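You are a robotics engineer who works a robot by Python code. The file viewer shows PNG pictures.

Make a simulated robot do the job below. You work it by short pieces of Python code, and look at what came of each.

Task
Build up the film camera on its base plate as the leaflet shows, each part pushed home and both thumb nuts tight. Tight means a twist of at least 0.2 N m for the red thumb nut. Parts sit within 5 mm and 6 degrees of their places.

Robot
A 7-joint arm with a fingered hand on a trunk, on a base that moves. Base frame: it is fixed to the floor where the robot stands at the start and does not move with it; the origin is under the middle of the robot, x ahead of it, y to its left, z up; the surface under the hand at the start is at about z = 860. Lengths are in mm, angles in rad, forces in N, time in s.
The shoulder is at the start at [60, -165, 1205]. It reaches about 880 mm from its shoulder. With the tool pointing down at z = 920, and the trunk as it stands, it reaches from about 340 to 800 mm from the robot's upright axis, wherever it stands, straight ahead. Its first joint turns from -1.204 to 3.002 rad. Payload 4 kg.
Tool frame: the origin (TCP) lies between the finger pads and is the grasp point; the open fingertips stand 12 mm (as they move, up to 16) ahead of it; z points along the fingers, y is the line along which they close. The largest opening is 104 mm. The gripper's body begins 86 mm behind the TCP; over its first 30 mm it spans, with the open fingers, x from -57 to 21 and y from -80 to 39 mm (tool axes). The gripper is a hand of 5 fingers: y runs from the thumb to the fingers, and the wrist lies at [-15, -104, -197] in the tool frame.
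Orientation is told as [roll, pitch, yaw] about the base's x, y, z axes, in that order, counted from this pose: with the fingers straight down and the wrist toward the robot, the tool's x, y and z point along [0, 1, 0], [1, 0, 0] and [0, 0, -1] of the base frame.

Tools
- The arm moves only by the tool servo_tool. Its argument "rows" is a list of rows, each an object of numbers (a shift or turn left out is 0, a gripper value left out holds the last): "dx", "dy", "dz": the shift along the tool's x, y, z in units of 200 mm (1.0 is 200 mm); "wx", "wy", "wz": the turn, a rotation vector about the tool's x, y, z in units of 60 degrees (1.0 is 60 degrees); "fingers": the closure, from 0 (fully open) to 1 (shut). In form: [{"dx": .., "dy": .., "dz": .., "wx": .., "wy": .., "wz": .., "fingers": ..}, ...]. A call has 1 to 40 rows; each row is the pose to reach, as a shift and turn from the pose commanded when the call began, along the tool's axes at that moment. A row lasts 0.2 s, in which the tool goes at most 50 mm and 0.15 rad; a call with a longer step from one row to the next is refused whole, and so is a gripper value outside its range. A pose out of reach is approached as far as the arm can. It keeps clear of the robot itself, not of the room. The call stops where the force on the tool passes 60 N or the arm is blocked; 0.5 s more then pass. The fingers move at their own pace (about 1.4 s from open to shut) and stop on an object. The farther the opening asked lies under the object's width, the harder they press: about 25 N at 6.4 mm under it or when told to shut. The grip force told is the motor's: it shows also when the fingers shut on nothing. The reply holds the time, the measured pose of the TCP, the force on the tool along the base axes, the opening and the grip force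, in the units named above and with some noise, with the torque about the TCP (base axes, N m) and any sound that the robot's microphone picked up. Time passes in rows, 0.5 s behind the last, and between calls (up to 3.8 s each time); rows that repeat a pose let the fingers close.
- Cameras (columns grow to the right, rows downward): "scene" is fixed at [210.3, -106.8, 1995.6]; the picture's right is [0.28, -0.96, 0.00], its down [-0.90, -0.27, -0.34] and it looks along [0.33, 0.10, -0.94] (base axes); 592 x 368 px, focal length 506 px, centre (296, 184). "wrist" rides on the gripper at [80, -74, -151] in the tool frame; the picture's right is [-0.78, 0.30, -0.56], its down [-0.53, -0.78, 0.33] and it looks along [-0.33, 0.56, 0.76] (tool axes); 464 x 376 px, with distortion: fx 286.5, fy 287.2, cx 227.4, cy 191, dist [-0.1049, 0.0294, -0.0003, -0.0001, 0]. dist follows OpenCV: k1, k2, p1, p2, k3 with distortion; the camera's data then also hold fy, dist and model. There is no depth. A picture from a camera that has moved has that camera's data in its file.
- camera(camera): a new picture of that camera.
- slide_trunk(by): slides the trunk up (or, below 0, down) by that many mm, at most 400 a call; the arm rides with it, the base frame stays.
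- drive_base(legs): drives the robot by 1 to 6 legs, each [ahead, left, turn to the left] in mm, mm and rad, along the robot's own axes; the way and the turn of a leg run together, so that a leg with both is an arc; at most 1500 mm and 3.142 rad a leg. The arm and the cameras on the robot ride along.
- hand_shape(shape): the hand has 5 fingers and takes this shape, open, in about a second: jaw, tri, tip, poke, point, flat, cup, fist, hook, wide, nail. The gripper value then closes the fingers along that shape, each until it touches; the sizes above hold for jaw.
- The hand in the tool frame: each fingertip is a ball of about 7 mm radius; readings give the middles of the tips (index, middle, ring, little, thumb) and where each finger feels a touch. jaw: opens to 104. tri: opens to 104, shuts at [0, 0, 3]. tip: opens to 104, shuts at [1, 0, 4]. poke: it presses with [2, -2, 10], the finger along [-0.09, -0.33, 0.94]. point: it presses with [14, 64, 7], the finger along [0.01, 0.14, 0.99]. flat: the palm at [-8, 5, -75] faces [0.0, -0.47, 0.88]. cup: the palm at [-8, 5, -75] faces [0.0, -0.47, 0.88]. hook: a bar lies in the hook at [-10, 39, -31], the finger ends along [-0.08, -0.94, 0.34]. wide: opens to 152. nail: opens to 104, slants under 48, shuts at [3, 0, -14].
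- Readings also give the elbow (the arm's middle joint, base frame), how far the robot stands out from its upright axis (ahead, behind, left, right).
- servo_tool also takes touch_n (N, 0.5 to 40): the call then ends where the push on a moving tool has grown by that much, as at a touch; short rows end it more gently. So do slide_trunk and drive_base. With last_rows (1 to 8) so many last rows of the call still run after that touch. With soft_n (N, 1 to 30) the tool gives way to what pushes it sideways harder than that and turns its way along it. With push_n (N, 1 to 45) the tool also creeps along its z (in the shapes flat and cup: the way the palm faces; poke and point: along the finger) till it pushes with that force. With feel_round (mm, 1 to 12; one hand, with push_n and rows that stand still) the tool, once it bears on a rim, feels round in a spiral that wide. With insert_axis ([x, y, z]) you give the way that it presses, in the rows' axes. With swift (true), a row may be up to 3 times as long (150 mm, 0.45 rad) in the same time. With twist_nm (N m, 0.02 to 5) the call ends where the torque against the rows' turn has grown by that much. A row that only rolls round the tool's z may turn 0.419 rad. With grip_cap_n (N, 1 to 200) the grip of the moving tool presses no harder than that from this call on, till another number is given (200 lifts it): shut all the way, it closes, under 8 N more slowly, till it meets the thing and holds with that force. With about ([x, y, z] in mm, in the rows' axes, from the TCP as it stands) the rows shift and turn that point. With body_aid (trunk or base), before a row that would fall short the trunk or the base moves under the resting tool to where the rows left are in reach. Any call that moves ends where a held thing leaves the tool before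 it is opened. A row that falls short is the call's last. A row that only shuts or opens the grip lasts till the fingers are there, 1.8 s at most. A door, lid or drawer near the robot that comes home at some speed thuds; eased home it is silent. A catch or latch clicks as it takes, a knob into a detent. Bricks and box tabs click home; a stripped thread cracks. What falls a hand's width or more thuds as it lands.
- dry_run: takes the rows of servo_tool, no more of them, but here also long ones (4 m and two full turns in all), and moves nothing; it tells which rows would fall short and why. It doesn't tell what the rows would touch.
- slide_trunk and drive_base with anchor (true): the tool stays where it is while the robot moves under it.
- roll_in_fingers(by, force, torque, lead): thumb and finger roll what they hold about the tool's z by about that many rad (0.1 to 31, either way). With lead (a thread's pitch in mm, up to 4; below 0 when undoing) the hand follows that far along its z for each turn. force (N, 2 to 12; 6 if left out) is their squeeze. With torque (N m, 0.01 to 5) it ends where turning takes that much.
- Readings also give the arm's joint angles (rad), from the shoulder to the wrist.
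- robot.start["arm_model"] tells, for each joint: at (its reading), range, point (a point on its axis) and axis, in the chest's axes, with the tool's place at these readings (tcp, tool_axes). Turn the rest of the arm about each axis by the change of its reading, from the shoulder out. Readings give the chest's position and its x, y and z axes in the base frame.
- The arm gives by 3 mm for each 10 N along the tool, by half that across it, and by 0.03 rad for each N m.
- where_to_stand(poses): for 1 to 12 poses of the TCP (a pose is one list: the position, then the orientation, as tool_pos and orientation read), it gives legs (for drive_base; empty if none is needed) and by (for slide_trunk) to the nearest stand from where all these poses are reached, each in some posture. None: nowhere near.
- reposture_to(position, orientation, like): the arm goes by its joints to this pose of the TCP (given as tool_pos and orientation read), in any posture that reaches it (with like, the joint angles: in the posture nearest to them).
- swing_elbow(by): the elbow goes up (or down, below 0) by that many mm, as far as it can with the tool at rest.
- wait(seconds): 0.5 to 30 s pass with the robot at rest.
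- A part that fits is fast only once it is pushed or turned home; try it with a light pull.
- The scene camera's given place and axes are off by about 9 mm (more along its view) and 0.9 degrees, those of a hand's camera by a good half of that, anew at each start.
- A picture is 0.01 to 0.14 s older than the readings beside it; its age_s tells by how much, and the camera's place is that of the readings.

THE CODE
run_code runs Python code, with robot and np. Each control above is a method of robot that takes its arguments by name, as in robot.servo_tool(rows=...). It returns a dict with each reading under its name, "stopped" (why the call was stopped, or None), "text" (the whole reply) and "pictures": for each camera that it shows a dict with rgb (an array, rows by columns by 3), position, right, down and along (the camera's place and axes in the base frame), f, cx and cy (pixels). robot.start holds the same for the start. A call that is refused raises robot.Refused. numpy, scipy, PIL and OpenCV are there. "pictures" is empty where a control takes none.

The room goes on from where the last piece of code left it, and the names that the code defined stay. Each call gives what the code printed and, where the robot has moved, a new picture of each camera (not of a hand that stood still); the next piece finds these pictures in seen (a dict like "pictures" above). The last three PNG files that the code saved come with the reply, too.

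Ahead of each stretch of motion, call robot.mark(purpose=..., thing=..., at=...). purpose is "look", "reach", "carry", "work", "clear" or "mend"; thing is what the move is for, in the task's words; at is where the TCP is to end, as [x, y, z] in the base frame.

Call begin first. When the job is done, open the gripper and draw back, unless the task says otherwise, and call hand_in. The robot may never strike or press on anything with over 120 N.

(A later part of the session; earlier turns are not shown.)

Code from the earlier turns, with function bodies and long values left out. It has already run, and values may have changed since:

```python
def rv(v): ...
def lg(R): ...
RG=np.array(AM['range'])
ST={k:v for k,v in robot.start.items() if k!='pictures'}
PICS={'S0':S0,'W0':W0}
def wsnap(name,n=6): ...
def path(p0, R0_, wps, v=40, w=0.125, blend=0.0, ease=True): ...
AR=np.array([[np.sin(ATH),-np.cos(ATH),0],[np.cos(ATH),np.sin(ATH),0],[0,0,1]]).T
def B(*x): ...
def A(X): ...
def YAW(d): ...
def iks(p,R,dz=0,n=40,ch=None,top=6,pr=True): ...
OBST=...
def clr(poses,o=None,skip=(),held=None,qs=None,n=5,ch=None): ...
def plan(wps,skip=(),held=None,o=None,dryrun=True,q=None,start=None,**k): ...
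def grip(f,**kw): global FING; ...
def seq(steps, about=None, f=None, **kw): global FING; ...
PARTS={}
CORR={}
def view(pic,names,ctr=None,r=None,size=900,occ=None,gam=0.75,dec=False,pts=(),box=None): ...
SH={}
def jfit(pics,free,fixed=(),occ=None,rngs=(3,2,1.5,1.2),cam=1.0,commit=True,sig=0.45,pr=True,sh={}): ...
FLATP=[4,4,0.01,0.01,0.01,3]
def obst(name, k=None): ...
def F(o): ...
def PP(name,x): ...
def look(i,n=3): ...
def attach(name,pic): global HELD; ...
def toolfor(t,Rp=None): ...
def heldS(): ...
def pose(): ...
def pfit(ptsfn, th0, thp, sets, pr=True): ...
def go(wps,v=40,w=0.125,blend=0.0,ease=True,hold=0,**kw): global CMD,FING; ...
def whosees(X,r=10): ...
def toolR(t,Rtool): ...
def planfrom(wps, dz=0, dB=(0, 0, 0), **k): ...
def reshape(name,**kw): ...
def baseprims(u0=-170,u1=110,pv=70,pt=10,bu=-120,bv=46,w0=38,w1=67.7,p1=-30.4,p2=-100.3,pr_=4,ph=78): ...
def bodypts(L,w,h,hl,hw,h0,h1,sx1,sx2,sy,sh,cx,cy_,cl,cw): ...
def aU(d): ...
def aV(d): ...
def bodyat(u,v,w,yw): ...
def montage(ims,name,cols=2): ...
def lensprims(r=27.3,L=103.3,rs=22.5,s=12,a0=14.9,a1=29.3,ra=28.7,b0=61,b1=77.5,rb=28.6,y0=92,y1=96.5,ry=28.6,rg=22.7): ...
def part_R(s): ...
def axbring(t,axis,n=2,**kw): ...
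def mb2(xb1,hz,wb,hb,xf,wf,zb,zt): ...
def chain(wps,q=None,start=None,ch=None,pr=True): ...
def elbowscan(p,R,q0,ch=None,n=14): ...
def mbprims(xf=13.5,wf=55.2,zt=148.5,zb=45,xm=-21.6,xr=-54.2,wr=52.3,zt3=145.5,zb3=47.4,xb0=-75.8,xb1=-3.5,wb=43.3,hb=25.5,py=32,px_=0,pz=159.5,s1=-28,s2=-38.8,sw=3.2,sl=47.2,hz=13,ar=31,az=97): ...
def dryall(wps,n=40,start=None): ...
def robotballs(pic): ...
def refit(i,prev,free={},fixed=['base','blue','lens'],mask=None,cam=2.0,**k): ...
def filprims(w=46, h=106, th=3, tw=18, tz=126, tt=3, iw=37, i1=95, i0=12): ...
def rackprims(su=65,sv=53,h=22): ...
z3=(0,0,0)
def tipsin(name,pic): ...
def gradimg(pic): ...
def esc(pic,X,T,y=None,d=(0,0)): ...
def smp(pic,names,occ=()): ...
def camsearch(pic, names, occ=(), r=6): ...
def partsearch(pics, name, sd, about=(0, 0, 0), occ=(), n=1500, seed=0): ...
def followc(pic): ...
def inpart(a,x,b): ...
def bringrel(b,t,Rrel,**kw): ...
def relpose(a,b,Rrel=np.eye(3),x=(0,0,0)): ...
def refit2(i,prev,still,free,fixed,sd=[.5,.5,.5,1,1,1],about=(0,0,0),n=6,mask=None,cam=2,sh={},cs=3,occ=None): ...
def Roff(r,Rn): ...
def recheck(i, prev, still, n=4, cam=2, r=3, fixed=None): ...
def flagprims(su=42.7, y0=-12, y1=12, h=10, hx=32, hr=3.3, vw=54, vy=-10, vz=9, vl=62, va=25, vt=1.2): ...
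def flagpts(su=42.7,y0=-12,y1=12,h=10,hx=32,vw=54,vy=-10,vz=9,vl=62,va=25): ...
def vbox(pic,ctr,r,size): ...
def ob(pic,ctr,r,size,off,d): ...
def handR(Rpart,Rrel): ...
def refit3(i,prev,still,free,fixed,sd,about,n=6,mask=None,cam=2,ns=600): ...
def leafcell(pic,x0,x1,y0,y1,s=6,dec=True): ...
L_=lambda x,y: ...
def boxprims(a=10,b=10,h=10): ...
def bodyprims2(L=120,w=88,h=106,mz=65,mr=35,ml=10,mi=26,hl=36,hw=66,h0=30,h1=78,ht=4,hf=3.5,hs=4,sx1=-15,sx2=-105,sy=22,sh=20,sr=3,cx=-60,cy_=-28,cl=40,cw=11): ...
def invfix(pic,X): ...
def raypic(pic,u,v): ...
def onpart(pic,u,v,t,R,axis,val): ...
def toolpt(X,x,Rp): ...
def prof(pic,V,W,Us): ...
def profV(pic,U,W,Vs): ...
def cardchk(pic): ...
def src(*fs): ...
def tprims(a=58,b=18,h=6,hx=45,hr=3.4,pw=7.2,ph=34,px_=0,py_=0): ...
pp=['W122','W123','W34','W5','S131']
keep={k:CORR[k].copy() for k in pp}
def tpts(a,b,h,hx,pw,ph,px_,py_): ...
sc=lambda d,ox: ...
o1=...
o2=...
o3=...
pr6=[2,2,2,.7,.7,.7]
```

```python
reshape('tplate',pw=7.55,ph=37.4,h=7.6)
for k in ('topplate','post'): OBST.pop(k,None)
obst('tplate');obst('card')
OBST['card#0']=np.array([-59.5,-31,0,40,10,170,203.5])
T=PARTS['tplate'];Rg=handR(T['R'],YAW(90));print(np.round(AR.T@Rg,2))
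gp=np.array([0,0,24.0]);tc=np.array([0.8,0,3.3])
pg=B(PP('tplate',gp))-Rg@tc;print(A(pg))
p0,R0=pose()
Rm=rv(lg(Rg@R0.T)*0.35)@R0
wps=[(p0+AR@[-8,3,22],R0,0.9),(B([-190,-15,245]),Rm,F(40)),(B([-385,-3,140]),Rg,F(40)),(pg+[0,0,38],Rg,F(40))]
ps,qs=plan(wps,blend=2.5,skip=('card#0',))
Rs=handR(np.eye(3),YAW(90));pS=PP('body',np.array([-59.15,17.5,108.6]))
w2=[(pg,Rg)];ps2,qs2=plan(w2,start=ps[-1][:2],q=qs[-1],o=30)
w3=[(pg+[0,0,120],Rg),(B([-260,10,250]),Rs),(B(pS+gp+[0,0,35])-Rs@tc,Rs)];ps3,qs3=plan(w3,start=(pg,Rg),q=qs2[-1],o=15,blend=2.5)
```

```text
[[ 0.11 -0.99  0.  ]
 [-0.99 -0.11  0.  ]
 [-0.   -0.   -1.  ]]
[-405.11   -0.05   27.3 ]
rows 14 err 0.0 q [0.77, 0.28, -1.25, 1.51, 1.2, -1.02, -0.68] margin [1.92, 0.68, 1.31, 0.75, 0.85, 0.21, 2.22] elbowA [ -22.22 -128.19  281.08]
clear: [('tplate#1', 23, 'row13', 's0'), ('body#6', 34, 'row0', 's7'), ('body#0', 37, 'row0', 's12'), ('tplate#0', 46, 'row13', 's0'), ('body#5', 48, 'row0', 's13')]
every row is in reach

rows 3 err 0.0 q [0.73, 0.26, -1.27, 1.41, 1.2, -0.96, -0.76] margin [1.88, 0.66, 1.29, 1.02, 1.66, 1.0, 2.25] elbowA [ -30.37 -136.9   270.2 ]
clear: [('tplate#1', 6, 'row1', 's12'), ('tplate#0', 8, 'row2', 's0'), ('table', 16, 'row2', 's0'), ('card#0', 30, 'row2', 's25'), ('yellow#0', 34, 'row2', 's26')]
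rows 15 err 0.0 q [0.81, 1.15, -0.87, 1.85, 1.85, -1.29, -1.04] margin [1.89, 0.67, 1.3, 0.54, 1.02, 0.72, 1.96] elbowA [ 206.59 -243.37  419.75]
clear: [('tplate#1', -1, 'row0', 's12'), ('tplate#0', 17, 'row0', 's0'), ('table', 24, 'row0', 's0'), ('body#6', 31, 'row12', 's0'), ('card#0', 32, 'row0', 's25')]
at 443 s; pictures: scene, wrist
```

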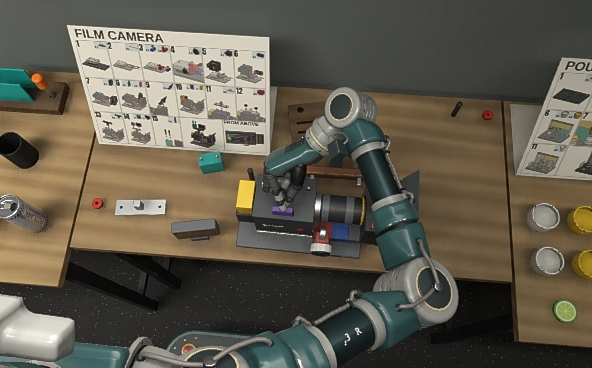

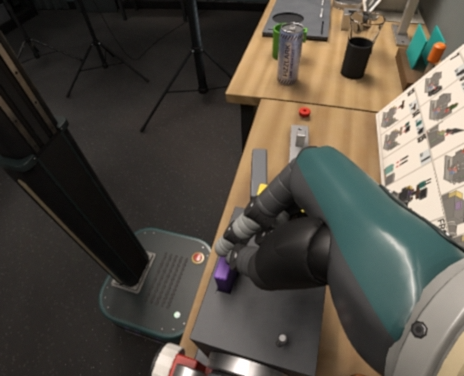

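```python
print('real elbow',A(np.array(ST['elbow'])),ST['joint angles'])
for k in ('W122','W123','W102','W104','W112','W115'):
    s=PICS[k]['st'];print(k,A(np.array(s['tool_pos'])),np.round(np.degrees(s['orientation'])),A(np.array(s['elbow'])),s['joint angles'])
for lean in (0,15,25):
  for yw in (90,):
    Rrel=aU(lean)@YAW(yw);Rg=handR(T['R'],Rrel);pg=B(PP('tplate',gp))-Rg@tc;Rm=rv(lg(Rg@R0.T)*0.35)@R0
    print('lean',lean)
    wps=[(p0+AR@[-8,3,22],R0,0.9),(B([-190,-15,245]),Rm,F(40)),(B([-385,-3,140]),Rg,F(40)),(pg+[0,0,38],Rg,F(40)),(pg,Rg)]
    ps,qs=plan(wps,blend=2.5,skip=('tplate#0','tplate#1','table','body#6','body#5'),dryrun=False)
    Rs=handR(np.eye(3),Rrel)
    w3=[(pg+[0,0,120],Rg),(B([-260,10,250]),Rs),(B(pS+gp+[0,0,35])-Rs@tc,Rs),(B(pS+gp)-Rs@tc,Rs)];ps3,qs3=plan(w3,start=(pg,Rg),q=qs[-1],o=15,blend=2.5,skip=('tplate#0','tplate#1','table'))
Rrel=np.eye(3);Rg=handR(T['R'],Rrel);pg=B(PP('tplate',gp))-Rg@tc;Rm=rv(lg(Rg@R0.T)*0.35)@R0
print('yaw0')
wps=[(p0+AR@[-8,3,22],R0,0.9),(B([-190,-15,245]),Rm,F(40)),(B([-385,-3,140]),Rg,F(40)),(pg+[0,0,38],Rg,F(40)),(pg,Rg)]
ps,qs=plan(wps,blend=2.5,skip=('tplate#0','tplate#1','table','body#6','body#5'),dryrun=False)
Rs=handR(np.eye(3),Rrel)
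w3=[(pg+[0,0,120],Rg),(B([-260,10,250]),Rs),(B(pS+gp+[0,0,35])-Rs@tc,Rs),(B(pS+gp)-Rs@tc,Rs)];ps3,qs3=plan(w3,start=(pg,Rg),q=qs[-1],o=15,blend=2.5,skip=('tplate#0','tplate#1','table'))
print(RG)
```

```text
real elbow [ 155.71 -197.85  359.5 ] [0.759, 0.894, -0.815, 1.497, 1.997, -1.799, -0.787]
W122 [-364.71   84.52   49.9 ] [-47.  -0.  30.] [-158.01 -114.61  292.9 ] [0.855, -0.108, -1.702, 1.197, -0.03, -1.681, 0.909]
W123 [-367.46   92.81    8.7 ] [-47.   0.  30.] [-172.41 -142.14  267.7 ] [0.749, -0.159, -1.627, 1.007, -0.161, -1.546, 0.885]
W102 [-452.1    44.47   95.1 ] [ -0. -19.  21.] [ -92.14 -135.13  262.3 ] [0.73, 0.082, -1.55, 1.634, -0.248, -1.412, 1.461]
W104 [-456.86   62.73   55.2 ] [  0. -19.  21.] [-100.35 -137.49  256.7 ] [0.716, 0.052, -1.573, 1.473, -0.274, -1.29, 1.518]
W112 [-254.31   32.39  106.2 ] [-8. -0. 16.] [  60.53 -126.39  322.5 ] [0.888, 0.529, -1.51, 1.998, 0.25, -1.555, 1.349]
W115 [-140.67    2.35  212.5 ] [-8. -0. 10.] [ 153.53 -174.28  389.5 ] [0.96, 0.895, -1.321, 2.374, 0.473, -1.677, 1.307]
lean 0
rows 15 err 0.0 q [0.73, 0.26, -1.27, 1.41, 1.2, -0.96, -0.76] margin [1.88, 0.66, 1.3, 0.75, 0.85, 0.21, 2.22] elbowA [ -30.47 -137.14  269.95]
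clear: [('card#0', 10, 'row0', 's12'), ('yellow#0', 34, 'row14', 's26'), ('body#0', 36, 'row14', 's25'), ('monitor', 56, 'row14', 's16'), ('body#3', 67, 'row14', 's26')]
rows 16 err 0.0 q [0.76, 1.14, -0.89, 1.82, 1.81, -1.23, -1.09] margin [1.89, 0.67, 1.3, 0.54, 1.04, 0.73, 1.91] elbowA [ 203.77 -245.4   408.83]
clear: [('body#6', 15, 'row15', 's1'), ('body#0', 16, 'row15', 's0'), ('body#5', 17, 'row15', 's13'), ('card#0', 32, 'row0', 's25'), ('yellow#0', 39, 'row0', 's26')]
lean 15
rows 15 err 0.0 q [0.65, 0.33, -1.3, 1.59, 0.86, -0.83, -0.65] margin [1.8, 0.73, 1.27, 0.6, 0.85, 0.21, 2.22] elbowA [  -8.2  -160.56  256.75]
clear: [('card#0', 10, 'row0', 's12'), ('body#0', 37, 'row0', 's12'), ('yellow#0', 41, 'row14', 's27'), ('monitor', 43, 'row14', 's16'), ('body#3', 66, 'row14', 's27')]
rows 16 err 0.0 q [0.63, 1.27, -0.85, 2.0, 1.72, -0.94, -1.18] margin [1.78, 0.73, 1.28, 0.36, 1.13, 0.84, 1.83] elbowA [ 222.75 -284.42  429.93]
clear: [('body#6', 15, 'row15', 's1'), ('body#0', 15, 'row15', 's0'), ('body#5', 16, 'row15', 's13'), ('card#0', 31, 'row15', 's1'), ('yellow#0', 45, 'row0', 's27')]
lean 25
rows 16 err 0.0 q [0.58, 0.35, -1.3, 1.67, 0.6, -0.76, -0.58] margin [1.73, 0.76, 1.26, 0.51, 0.85, 0.21, 2.22] elbowA [   1.32 -181.23  244.96]
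clear: [('card#0', 10, 'row0', 's12'), ('body#0', 36, 'row0', 's12'), ('monitor', 37, 'row15', 's16'), ('yellow#0', 51, 'row15', 's27'), ('body#1', 67, 'row0', 's12')]
rows 16 err 0.0 q [0.57, 1.37, -0.89, 2.1, 1.65, -0.71, -1.23] margin [1.72, 0.76, 1.27, 0.25, 1.2, 0.89, 1.77] elbowA [ 232.1  -306.34  450.34]
clear: [('body#6', 15, 'row15', 's1'), ('body#0', 15, 'row15', 's0'), ('body#5', 16, 'row15', 's13'), ('card#0', 28, 'row15', 's1'), ('monitor', 41, 'row0', 's16')]
yaw0
rows 19 err 0.0 q [0.65, 0.16, -1.47, 1.63, 0.03, -1.41, 1.39] margin [1.81, 0.56, 1.09, 0.38, 0.84, 0.21, 1.61] elbowA [ -62.91 -156.98  246.69]
clear: [('card#0', 10, 'row0', 's12'), ('body#0', 37, 'row0', 's12'), ('yellow#0', 58, 'row3', 's0'), ('monitor', 62, 'row18', 's17'), ('body#1', 68, 'row0', 's12')]
rows 16 err 0.0 q [0.66, 1.23, -0.99, 2.31, 0.6, -1.22, 1.12] margin [1.81, 0.57, 1.1, 0.14, 2.21, 0.15, 1.62] elbowA [ 216.72 -273.77  418.81]
clear: [('card#0', 14, 'row15', 's13'), ('body#0', 16, 'row15', 's0'), ('body#6', 32, 'row12', 's0'), ('body#5', 34, 'row15', 's12'), ('yellow#0', 58, 'row11', 's0')]
[[-1.15  2.97]
 [-0.4   2.57]
 [-2.57  2.57]
 [ 0.03  2.51]
 [-2.86  2.86]
 [-2.01  2.01]
 [-3.    3.  ]]
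at 448 s; pictures: none, as the robot has not moved
```

```python
Rrel=aU(10)@YAW(90);Rg=handR(T['R'],Rrel);pg=B(PP('tplate',gp))-Rg@tc;p0,R0=pose();Rm=rv(lg(Rg@R0.T)*0.35)@R0
wps=[(p0+AR@[-8,3,22],R0,0.9),(B([-190,-15,245]),Rm,F(40)),(B([-385,-8,140]),Rg,F(40)),(pg-Rg[:,2]*36,Rg,F(40),25)]
robot.mark(purpose='reach',thing='top plate',at=pg.round().tolist())
go(wps,blend=2.5,grip_cap_n=8)
print('elbow',A(np.array(ST['elbow'])))
pics=look(134,3);CORR['S134']=CORR['S131'].copy();CORR['W134']=np.zeros(6)
tb={k:v.copy() for k,v in T.items() if k in('t','R')}
camsearch('W134',['tplate'],r=6)
jfit(pics[:1],{'tplate':[.01]*6},cam=3,rngs=(2,1.5,1.2));tipsin('tplate','W134')
montage([view('W134',['tplate'],ctr=(-405,0,20),r=80,size=800),view('S134',['tplate'],ctr=(-250,-50,100),r=260,size=800)],'m.png',2)
```

```text
t 454.6 pos [434.0, 354.9, 924.4] ori [-10.08  -0.11 107.49] F [0.0, -0.1, 0.8] T [-0.01, 0.03, 0.0] open 38.1 grip 0.1 | stop: None 
  atA [-403.05   -6.29   61.96] errA [ 1.34  0.55 -0.88] [0.02 0.16 0.23] FA [ 0.1  -0.02  0.8 ] q [0.644, 0.316, -1.194, 1.66, 0.93, -0.995, -0.653]
elbow [ -13.48 -161.13  254.8 ]
camsearch W134 [-0.4 -0.2  0.1  0.   0.   0. ] score 4.92
tplate t [-405.03, -0.84, -0.0] rot [0.0, -0.0, 6.08] sd [0.01, 0.01, 0.01, 0.01, 0.01, 0.01]
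   [('W134', 'tplate', 217, 0.2)]
   cam {'W134': [0.17, -1.47, -1.43, 0.61, 0.02, 0.3]}
tips in tplate [[-25.4, -3.6, 59.4], [30.1, -4.6, 59.2]] touch []
at 455 s; pictures: scene, wrist, m.png
```

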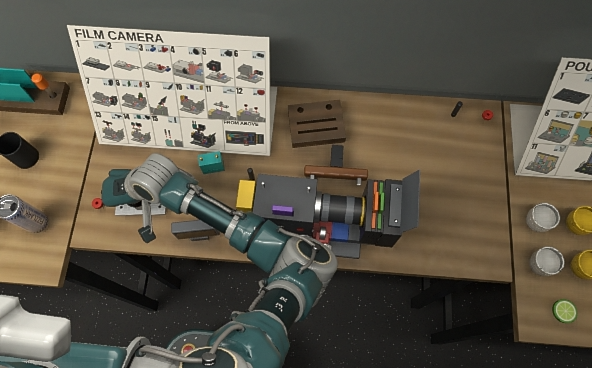

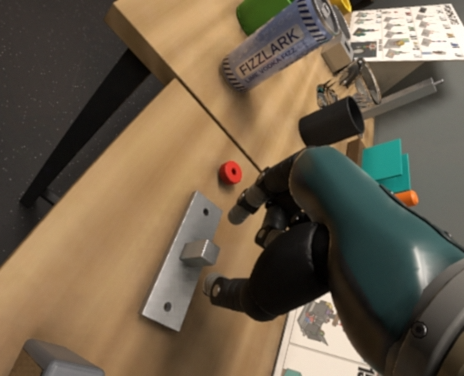

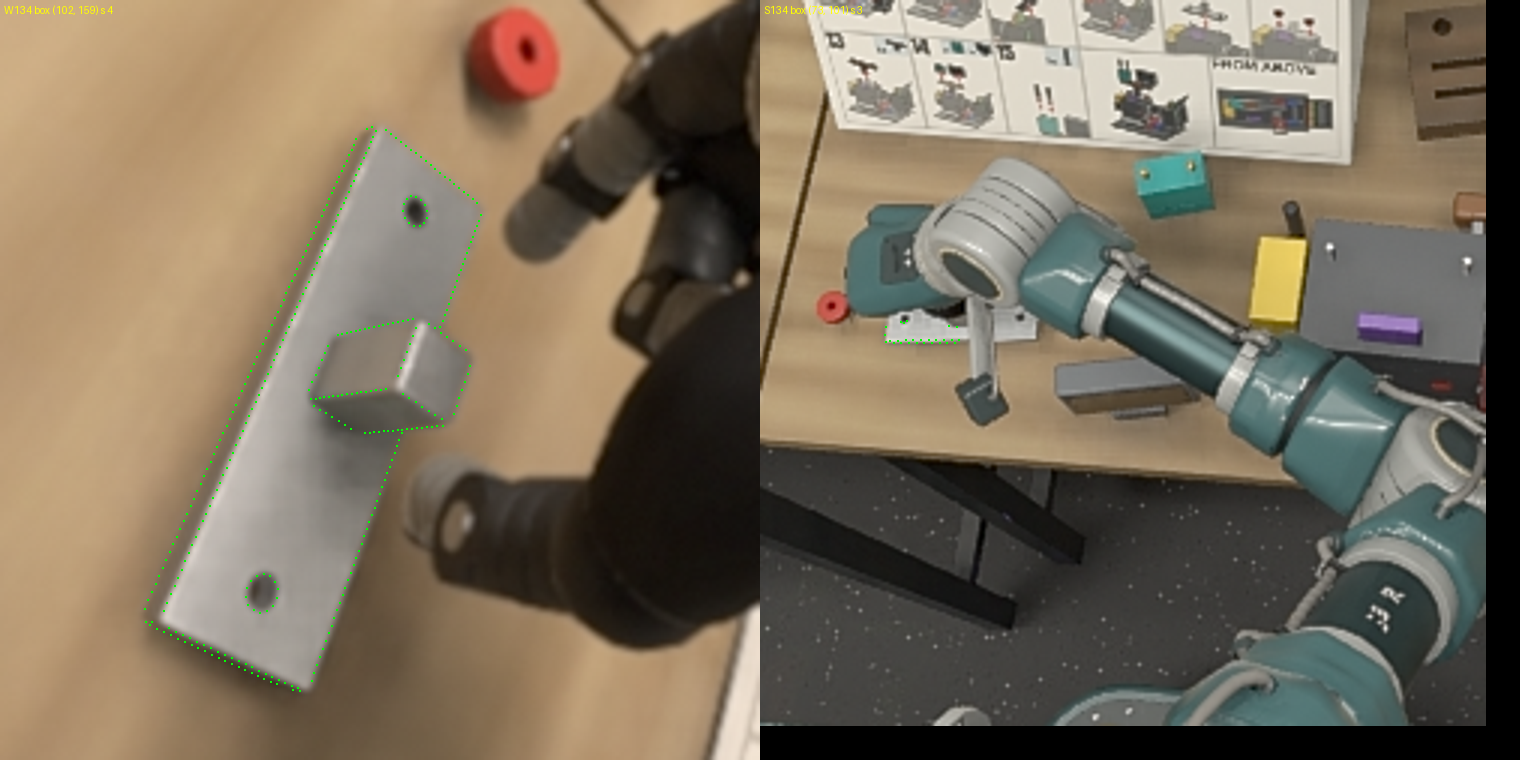

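```python
d=T['R']@np.array([-2.35,4.1,-35.3])
seq([(d*[.5,.4,.25],z3,F(36)),(d*[1,.8,.6],z3,F(33)),(d*[1,1,.9],z3,F(30)),(d,z3,F(28)),(d,z3,F(28))])
wsnap('W135',2);CORR['W135']=CORR['W134'].copy();camsearch('W135',['tplate'],r=3)
jfit(['W135'],{'tplate':[.01]*6},cam=3,rngs=(2,1.5,1.2));tipsin('tplate','W135');print('elbow',A(np.array(ST['elbow'])))
```

```text
t 456.1 pos [437.9, 357.9, 889.4] ori [-10.08  -0.23 107.6 ] F [0.4, 0.6, 0.1] T [0.01, -0.01, 0.01] open 30.3 grip 0.1 | stop: None 
  moved [ -1.33   2.99 -36.  ] [-0.03 -0.03 -0.02] nowA [-404.45   -2.29   26.32] FA [-0.51  0.51  0.1 ] TA [0.01, 0.01, 0.01]
camsearch W135 [ 0.4 -2.2 -2.   0.6  0.   0.3] score 4.85
tplate t [-405.03, -0.84, -0.0] rot [0.0, -0.0, 6.08] sd [0.01, 0.01, 0.01, 0.01, 0.01, 0.01]
   [('W135', 'tplate', 208, 0.21)]
   cam {'W135': [0.26, -1.22, -3.14, 0.61, 0.06, 0.29]}
tips in tplate [[-19.5, -1.3, 25.4], [21.9, -1.1, 25.0]] touch []
elbow [ -19.41 -165.37  248.7 ]
at 456 s; pictures: scene, wrist
```

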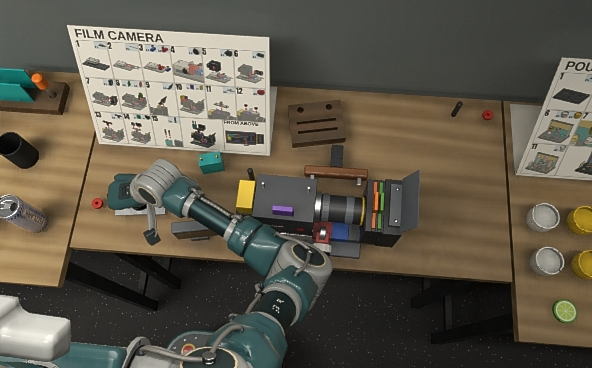

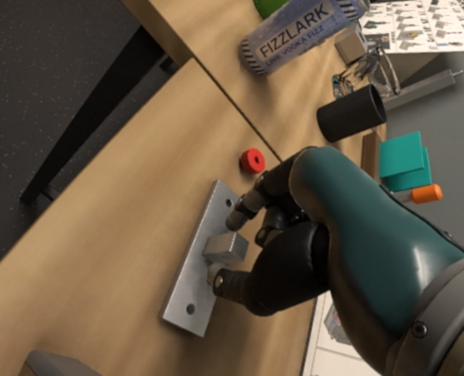

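```python
d=T['R']@np.array([-0.8,1.5,-1])
seq([(d,z3,F(24)),(d,z3,1),(d,z3,1)],grip_cap_n=6)
grip(1,n=2,grip_cap_n=11)
wsnap('W136',2);CORR['W136']=CORR['W135'].copy()
jfit(['W136'],{'tplate':[1,1,.3,.5,.5,2]},cam=.5,rngs=(2,1.5,1.2));tipsin('tplate','W136');attach('tplate','W136')
montage([view('W136',['tplate'],ctr=(-405,0,20),r=80,size=800)],'m.png',1)
```

```text
t 458.1 pos [439.9, 357.8, 888.5] ori [-10.08  -0.11 107.49] F [-0.3, 0.1, 0.0] T [0.0, -0.02, -0.01] open 11.3 grip 6.0 | stop: None 
  moved [-1.48  1.95 -1.1 ] [ 0.05 -0.06 -0.05] nowA [-405.93   -0.33   25.22] FA [ 0.31 -0.03  0.11] TA [0.02, -0.0, -0.01]
t 458.9 pos [440.1, 358.1, 888.5] ori [-10.08  -0.23 107.49] F [0.5, -0.1, 0.7] T [0.02, 0.05, -0.01] open 11.3 grip 10.9 | stop: None 
  tips [[1.3, 13.2, 4.2], [-7.4, -3.3, -57.1], [-24.8, -5.1, -64.5], [-37.3, -6.0, -70.0], [0.5, -11.9, 2.3]]
tplate t [-405.21, -1.83, -0.03] rot [0.93, -0.05, 7.23] sd [0.48, 0.49, 0.26, 0.23, 0.31, 0.21]
   [('W136', 'tplate', 183, 0.19)]
   cam {'W136': [-0.03, -0.16, -0.05, 0.0, 0.0, 0.02]}
tips in tplate [[-13.9, 2.1, 21.0], [11.2, 2.1, 22.9]] touch [[-9.5, 1.9, 21.2], [6.2, 2.2, 21.7]]
held tplate at [ 6.43 -0.84 24.59] rot off deg [ 0.19  9.11 -1.07]
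at 459 s; pictures: scene, wrist, m.png
```

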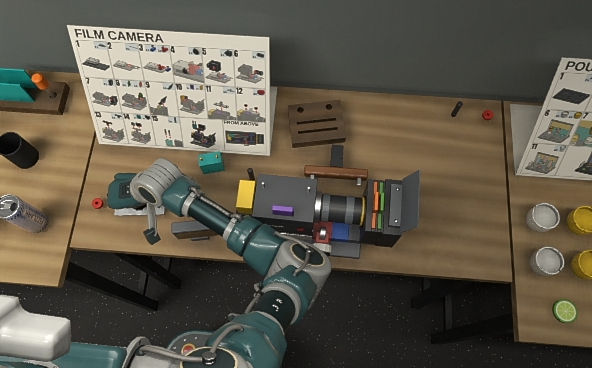

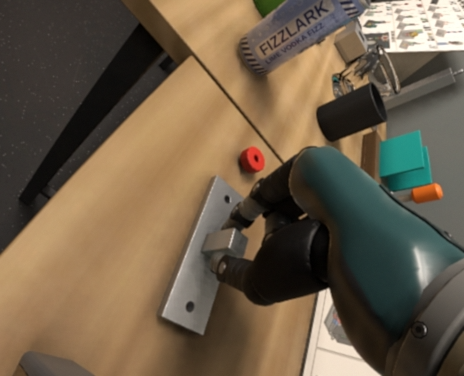

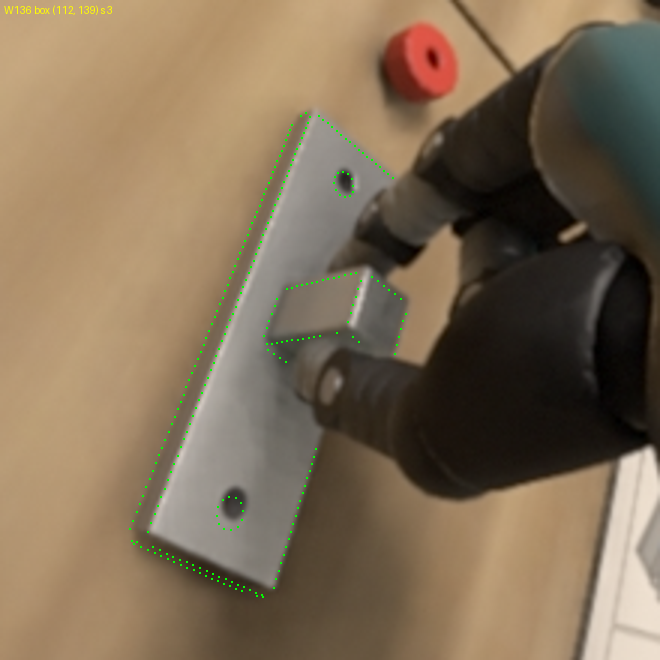

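```python
partsearch(['W136'],'tplate',[1.5,1,1,.7,.7,1],about=(0,0,20),n=500)
jfit(['W136'],{'tplate':[1,1,1,1,1,2]},cam=.05,rngs=(1.5,1.2));tipsin('tplate','W136');attach('tplate','W136')
for k in ('tplate#0','tplate#1'): OBST.pop(k,None)
pS=PP('body',np.array([-59.15,17.5,108.6]));p0,R0=pose()
ph,Rh=toolfor(pS+[0,0,21.6+12],0)
w3=[(p0+[0,0,30],R0,1,15),(p0+AR@[10,0,130],R0),(ph+AR@[-190,-5,22],Rh),(ph+AR@[-30,0,16],Rh),(ph,Rh,1,15)]
ps3,qs3=plan(w3,held=heldS(),o=12,blend=2.5)
```

```text
partsearch tplate [-2.5  0.1 -1.  -0.   0.2  0.2] score 5.12 from 4.25 [np.float64(5.11), np.float64(5.11), np.float64(5.12), np.float64(5.11), np.float64(5.11)]
tplate t [-407.76, -1.47, -1.32] rot [1.28, -0.0, 7.28] sd [0.14, 0.16, 0.23, 0.27, 0.17, 0.12]
   [('W136', 'tplate', 199, 0.16)]
   cam {'W136': [-0.0, 0.0, -0.0, 0.0, -0.0, -0.0]}
tips in tplate [[-11.5, 1.4, 22.3], [13.6, 1.4, 24.1]] touch [[-7.1, 1.2, 22.4], [8.6, 1.5, 23.0]]
held tplate at [ 5.85  1.56 25.97] rot off deg [ 0.16  8.76 -1.09]
rows 18 err 0.0 q [0.63, 1.21, -0.71, 1.96, 1.76, -1.16, -1.08] margin [1.77, 0.69, 1.36, 0.43, 1.1, 0.74, 1.92] elbowA [ 214.55 -271.19  418.48]
clear: [('table', 1, 'row0', 's23'), ('body#5', 15, 'row16', 's71'), ('body#6', 15, 'row17', 's68'), ('card#0', 26, 'row17', 's27'), ('body#0', 33, 'row17', 's23')]
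every row is in reach
at 459 s; pictures: scene, wrist
```

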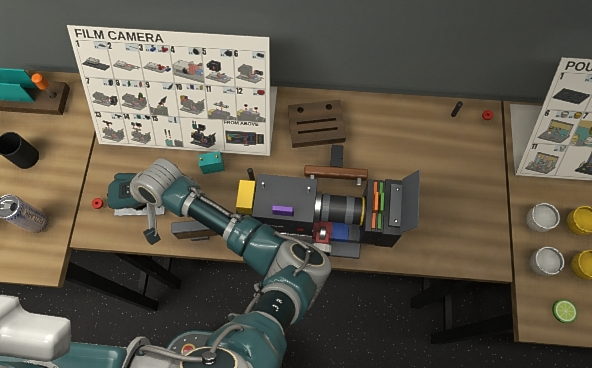

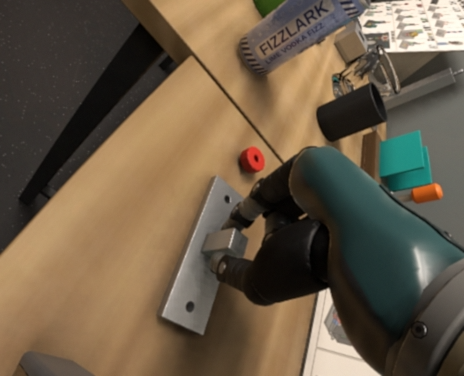

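```python
robot.mark(purpose='carry',thing='top plate',at=toolfor(pS,0)[0].round().tolist())
go(w3,blend=2.5)
CORR['W136']=np.array([-1.,0,1,0,0,0])
pics=refit3(137,'W136',['body','card','yellow','lens','base'],{},['body','card','yellow','lens','base'],[1,1,1,2,2,2],(0,0,22))
relpose('tplate','body');tipsin('tplate','W137')
montage([view(pics[0],['tplate','body'],ctr=pS+[0,0,25],r=90,size=900),view(pics[1],['tplate','body'],ctr=pS+[0,0,25],r=80,size=900)],'m.png',2)
```

```text
t 463.5 pos [523.4, 23.0, 1101.0] ori [-8.59  0.23 99.81] F [0.2, 0.1, -1.2] T [0.0, -0.04, 0.0] open 11.0 grip 11.1 | stop: None 
  atA [-60.2   16.98 238.24] errA [-2.76 -2.33  1.2 ] [-0.19 -0.45 -0.33] FA [-0.06  0.22 -1.2 ] q [0.586, 1.18, -0.639, 1.988, 1.712, -1.197, -1.026]
camsearch W137 [-2.1  0.2  1.3  0.   0.   0. ] score 4.41
partsearch tplate [-0.1 -0.  -0.9 -0.2 -1.8 -1.2] score 5.87 from 5.34 [np.float64(5.86), np.float64(5.87), np.float64(5.87), np.float64(5.87), np.float64(5.87)]
tplate t [-59.38, 16.7, 209.12] rot [-0.81, -2.46, -1.42] sd [0.12, 0.19, 0.3, 0.32, 0.2, 0.13]
   [('W137', 'tplate', 203, 0.18), ('W137', 'body', 303, 0.22), ('W137', 'card', 43, 0.82), ('W137', 'yellow', 43, 0.09), ('W137', 'lens', 60, 0.76), ('W137', 'base', 177, 0.36), ('S137', 'tplate', 66, 0.28), ('S137', 'body', 106, 0.22), ('S137', 'card', 26, 0.46), ('S137', 'yellow', 32, 0.21), ('S137', 'lens', 1, 0.2), ('S137', 'base', 133, 0.26)]
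   cam {'W137': [-2.32, -2.79, 0.93, 0.44, -0.02, -0.24], 'S137': [-1.25, -0.54, -1.59, 0.0, 0.0, -0.0]}
held tplate at [ 6.2   0.87 26.76] rot off deg [2.29 8.89 0.03]
  tplate in body [-59.38, 16.7, 140.82] rot err [-0.82, -2.46, -1.4]
tips in tplate [[-10.9, -0.1, 22.8], [13.7, 1.9, 24.5]] touch [[-7.5, 0.8, 23.9], [8.4, 1.4, 24.5]]
at 464 s; pictures: scene, wrist, m.png
```

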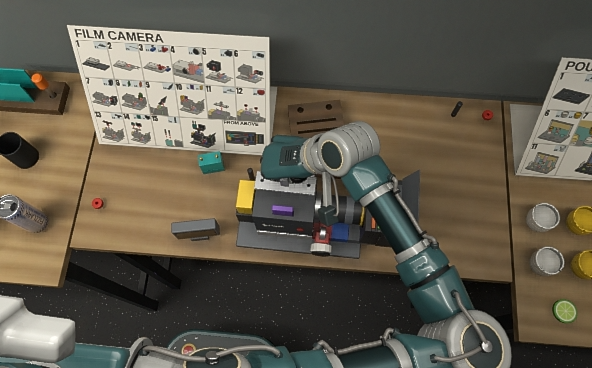

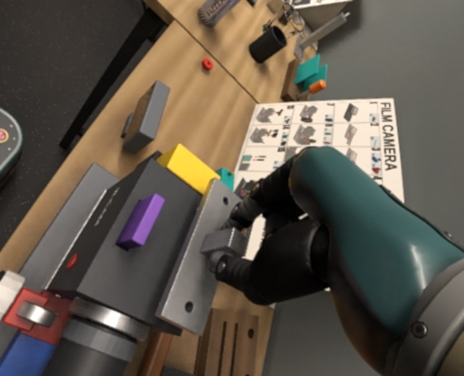

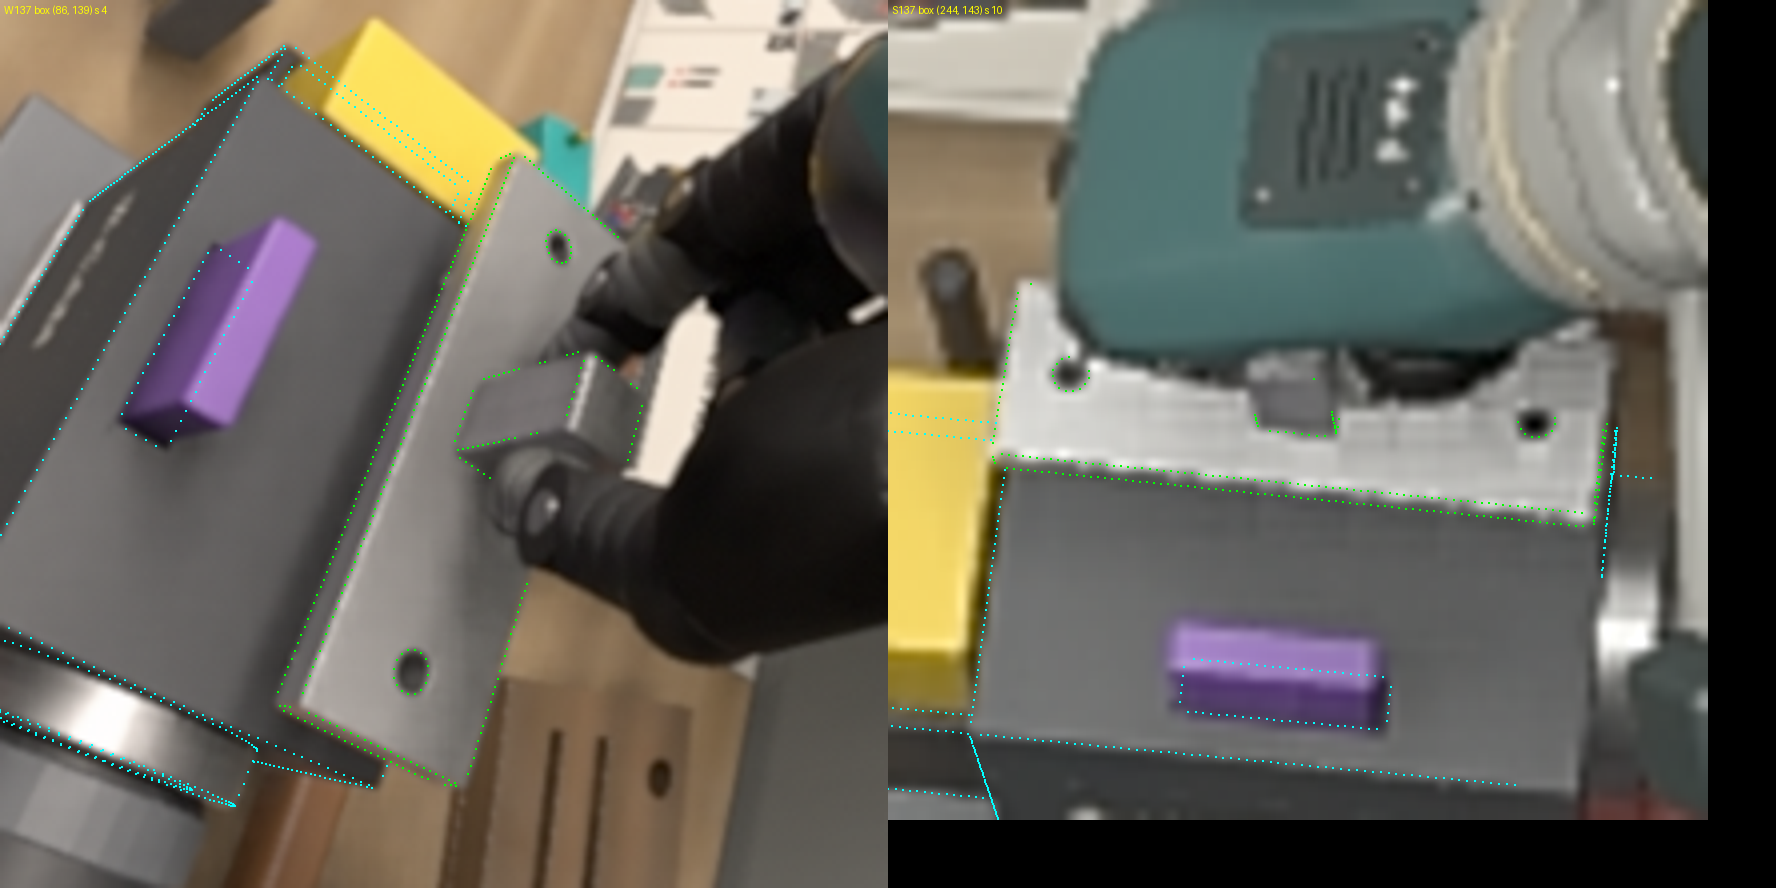

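```python
s1=PP('body',np.array([-14.3,17.5,130.2]));s2=PP('body',np.array([-104,17.5,130.2]))
print(whosees(s1,4)[:16]);print(whosees(s2,4)[:16])
CORR['S134']=CORR['S131'].copy();jfit(['S134'],{'body':[.01]*6},fixed=['yellow','lens','card'],cam=3,rngs=(1.5,1.2))
l1=[k for k,_ in whosees(s1,4)][:5];l2=[k for k,_ in whosees(s2,4)][:5]
montage([view(k,['body'],ctr=s1-[0,0,8],r=22,size=330,pts=[s1]) for k in l1+['S134']]+[view(k,['body'],ctr=s2-[0,0,8],r=22,size=330,pts=[s2]) for k in l2+['S134']],'m.png',6)
```

```text
[('W46', 170), ('W31', 197), ('W128', 198), ('W95', 204), ('W127', 206), ('W137', 206), ('W101', 210), ('W2', 221), ('W69', 274), ('W94', 276), ('W1', 281), ('W68', 288), ('W93', 297), ('W67', 298), ('W100', 299), ('W92', 301)]
[('W63', 161), ('W64', 161), ('W62', 174), ('W2', 211), ('W117', 221), ('W116', 223), ('W115', 224), ('W119', 224), ('W120', 224), ('W118', 225), ('W114', 234), ('W137', 234), ('W69', 364), ('W58', 372), ('W68', 378), ('W67', 387)]
body t [-0.0, 0.01, 68.3] rot [0.01, -0.0, -0.02] sd [0.01, 0.01, 0.01, 0.01, 0.01, 0.01]
   [('S134', 'body', 138, 0.2), ('S134', 'yellow', 20, 0.2), ('S134', 'lens', 142, 0.34), ('S134', 'card', 25, 0.46)]
   cam {'S134': [-1.0, -0.89, -0.46, -0.0, -0.0, -0.0]}
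at 464 s; pictures: m.png
```

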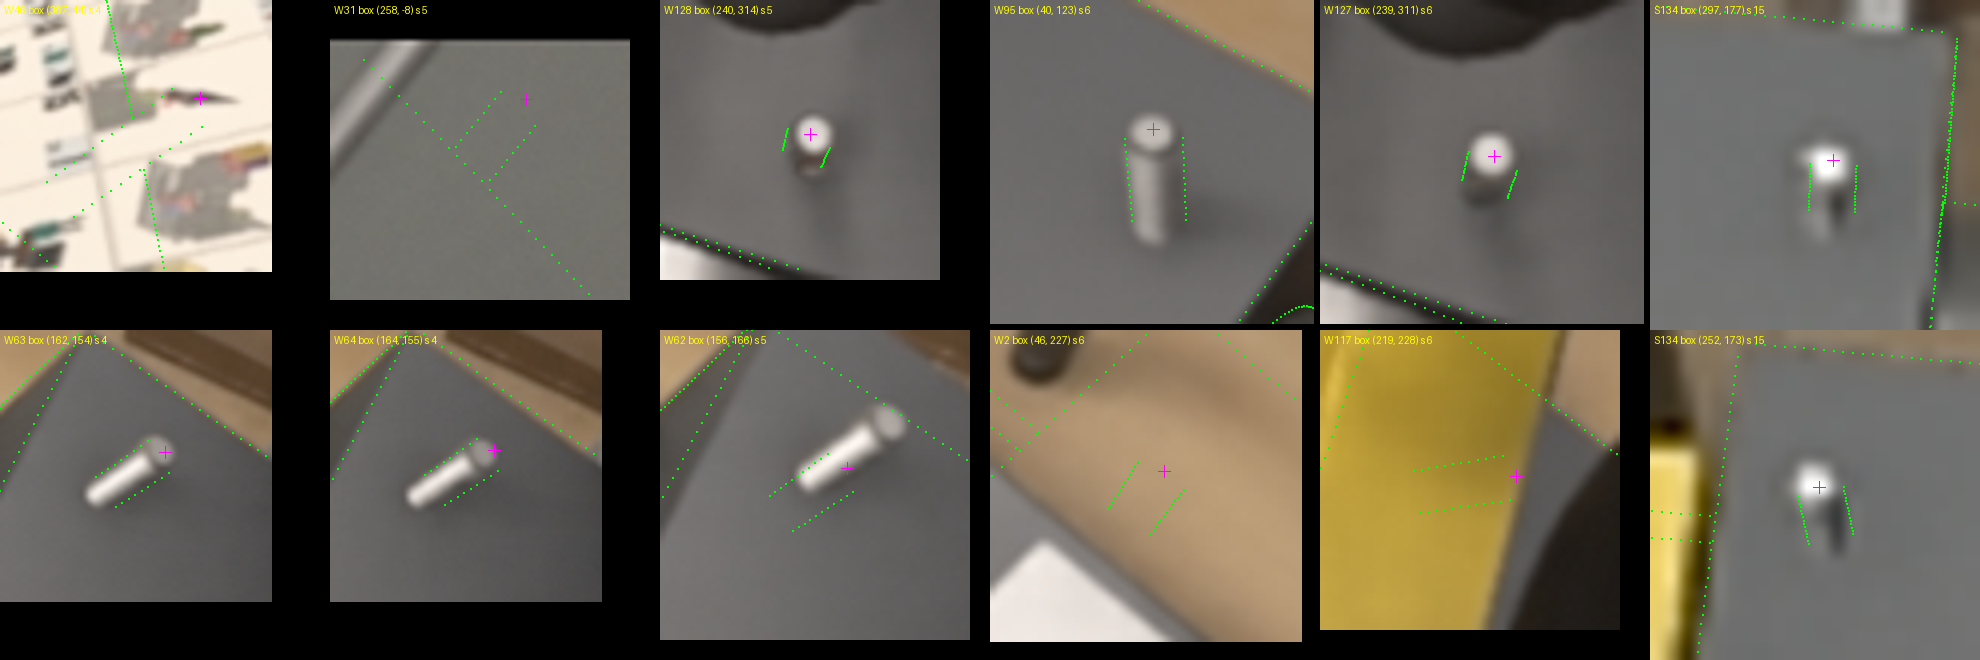

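```python
reshape('body',sx1=-14.8,sx2=-104.8,sy=17.7,sr=2.5);obst('body')
sS=np.array([-59.8,17.7,108.6])
bringrel('body',sS+[0,0,21.6+3.5],np.eye(3))
FXB=['body','yellow','base']
pics=refit3(138,'W137',FXB,{},FXB,[.6,.6,.6,.7,.7,.7],(0,0,22),ns=300)
relpose('tplate','body')
for x in (-45,45): print(inpart('tplate',[x,0,0],'body'))
montage([view(pics[0],['tplate','body'],ctr=pS+[0,0,25],r=90,size=900),view(pics[1],['tplate','body'],ctr=pS+[0,0,25],r=80,size=900)],'m.png',2)
```

```text
t 464.4 pos [525.5, 23.6, 1093.8] ori [ -9.51  -2.41 101.07] F [0.8, 0.4, -0.9] T [-0.01, -0.04, -0.01] open 11.0 grip 11.4 | stop: None 
  moved [ 1.26 -0.54 -6.09] [1.07 2.57 1.21] nowA [-59.08  17.2  232.2 ] FA [-0.24  0.86 -0.9 ] TA [0.04, -0.02, -0.01]
camsearch W138 [-1.8 -4.1  0.4  0.4 -0.  -0.2] score 4.61
partsearch tplate [-0.   0.  -0.  -0.1  0.  -0.1] score 6.55 from 6.54 [np.float64(6.55), np.float64(6.55), np.float64(6.55), np.float64(6.54), np.float64(6.54)]
tplate t [-60.08, 18.16, 202.55] rot [-0.12, -0.15, -0.17] sd [0.13, 0.19, 0.29, 0.28, 0.21, 0.14]
   [('W138', 'tplate', 196, 0.16), ('W138', 'body', 346, 0.17), ('W138', 'yellow', 42, 0.15), ('W138', 'base', 175, 0.51), ('S138', 'tplate', 70, 0.37), ('S138', 'body', 136, 0.19), ('S138', 'yellow', 32, 0.2), ('S138', 'base', 139, 0.27)]
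   cam {'W138': [-1.77, -4.64, 1.82, 0.34, 0.03, -0.48], 'S138': [-1.03, -0.77, -0.32, 0.0, -0.0, -0.0]}
held tplate at [ 6.42  0.75 26.45] rot off deg [2.54 9.35 0.21]
  tplate in body [-60.08, 18.16, 134.25] rot err [-0.13, -0.15, -0.15]
[-105.08   18.27  134.13]
[-15.08  18.04 134.37]
at 464 s; pictures: scene, wrist, m.png
```

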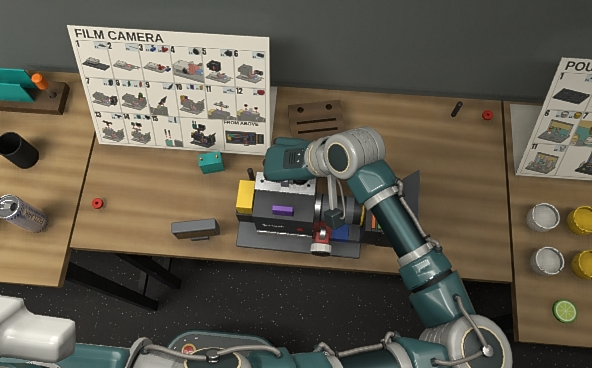

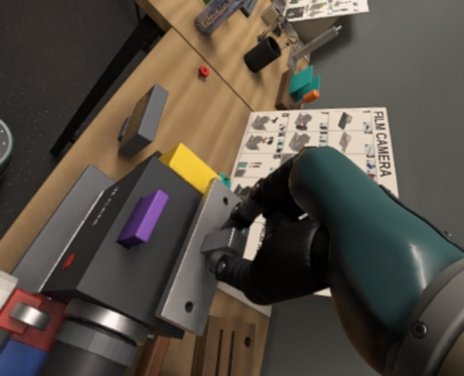

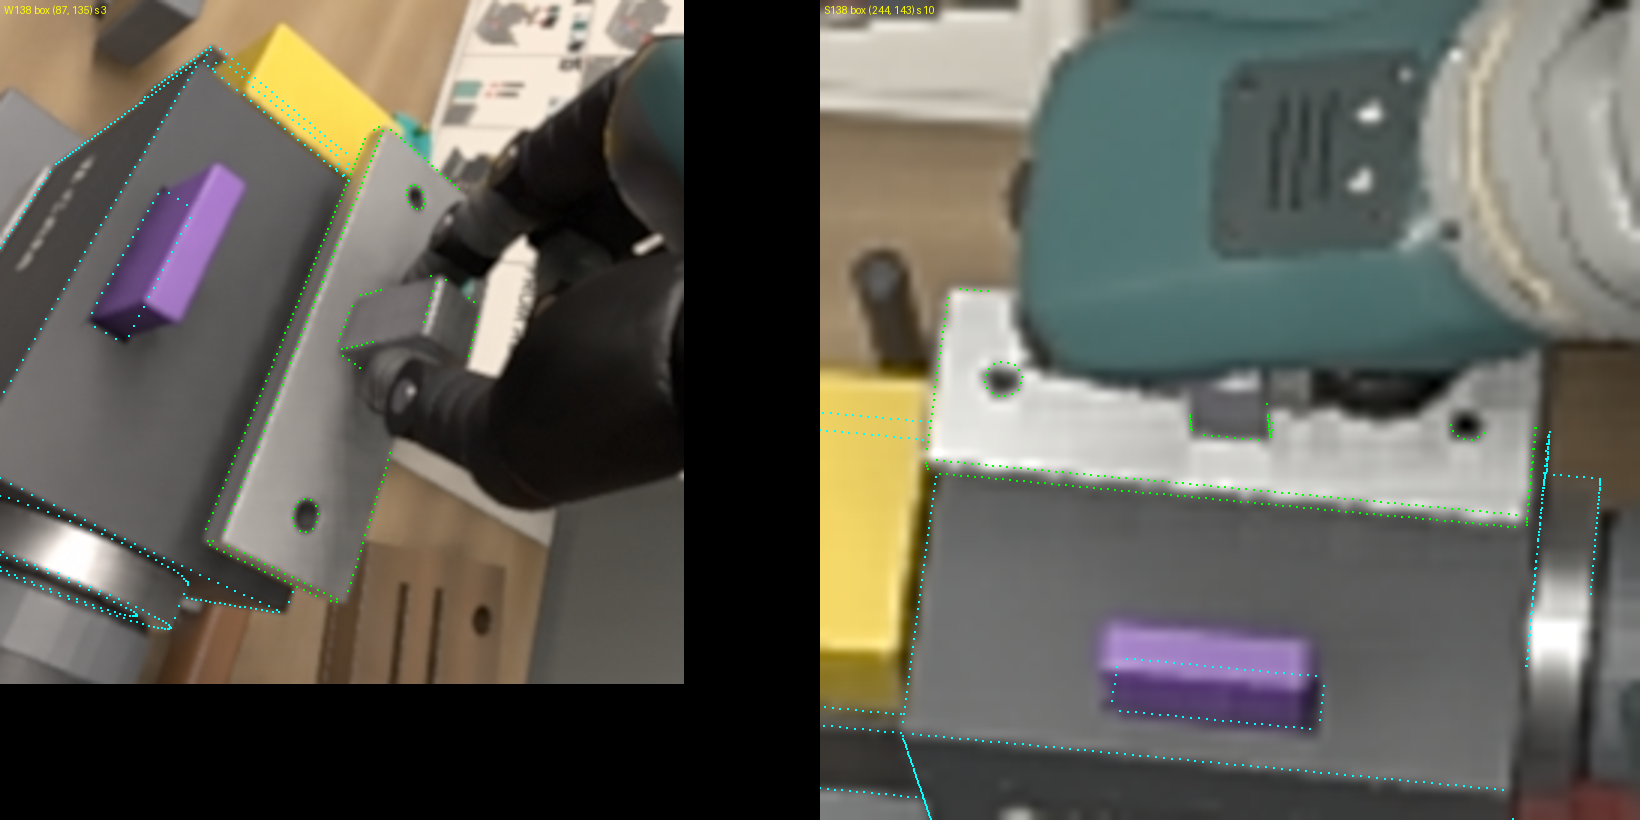

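```python
seq([([0.2,-0.4,-z],z3) for z in (2,4,6,9,13,17,21,24,26,28,30)],touch_n=2.5)
print(ST.get('heard'))
pics=refit3(139,'W138',FXB,{},FXB,[.6,.6,1,1.5,1.5,.7],(0,0,22),ns=300)
relpose('tplate','body')
montage([view(pics[0],['tplate','body'],ctr=pS+[0,0,15],r=90,size=900),view(pics[1],['tplate','body'],ctr=pS+[0,0,15],r=80,size=900)],'m.png',2)
```

```text
t 467.1 pos [524.3, 22.5, 1068.0] ori [ -9.51  -2.41 101.07] F [-0.3, 0.2, 0.6] T [0.01, -0.01, -0.01] open 10.9 grip 11.1 | stop: stopped in row 11: the force on the tool changed by as much as was asked; the commanded pose now lies on the row's line, as far along as the tool got {'stopped in row 11': "the force on the tool changed by as much as was asked; the commanded pose now lies on the row's line, as far along as the tool got"}
  moved [ -1.07   0.46 -26.62] [-0.    0.06  0.13] nowA [-60.14  17.66 205.58] FA [-0.25 -0.26  0.6 ] TA [0.01, 0.01, -0.01]
None
camsearch W139 [-2.5 -4.   2.3  0.3  0.  -0.5] score 4.51
partsearch tplate [ 0.1 -0.2  0.3  0.5  0.   0.1] score 6.82 from 6.77 [np.float64(6.82), np.float64(6.81), np.float64(6.81), np.float64(6.81), np.float64(6.82)]
tplate t [-59.77, 17.91, 176.6] rot [1.74, 0.09, 0.18] sd [0.13, 0.2, 0.28, 0.35, 0.22, 0.14]
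   [('W139', 'tplate', 188, 0.21), ('W139', 'body', 381, 0.17), ('W139', 'yellow', 49, 0.1), ('W139', 'base', 183, 0.52), ('S139', 'tplate', 62, 0.3), ('S139', 'body', 134, 0.2), ('S139', 'yellow', 35, 0.21), ('S139', 'base', 134, 0.28)]
   cam {'W139': [-3.1, -2.73, 1.32, 0.19, 0.07, -0.44], 'S139': [-1.08, -0.68, -0.99, 0.0, 0.0, -0.0]}
held tplate at [ 5.75  0.9  26.64] rot off deg [ 2.31  7.63 -0.08]
  tplate in body [-59.77, 17.9, 108.3] rot err [1.73, 0.09, 0.2]
at 467 s; pictures: scene, wrist, m.png
```

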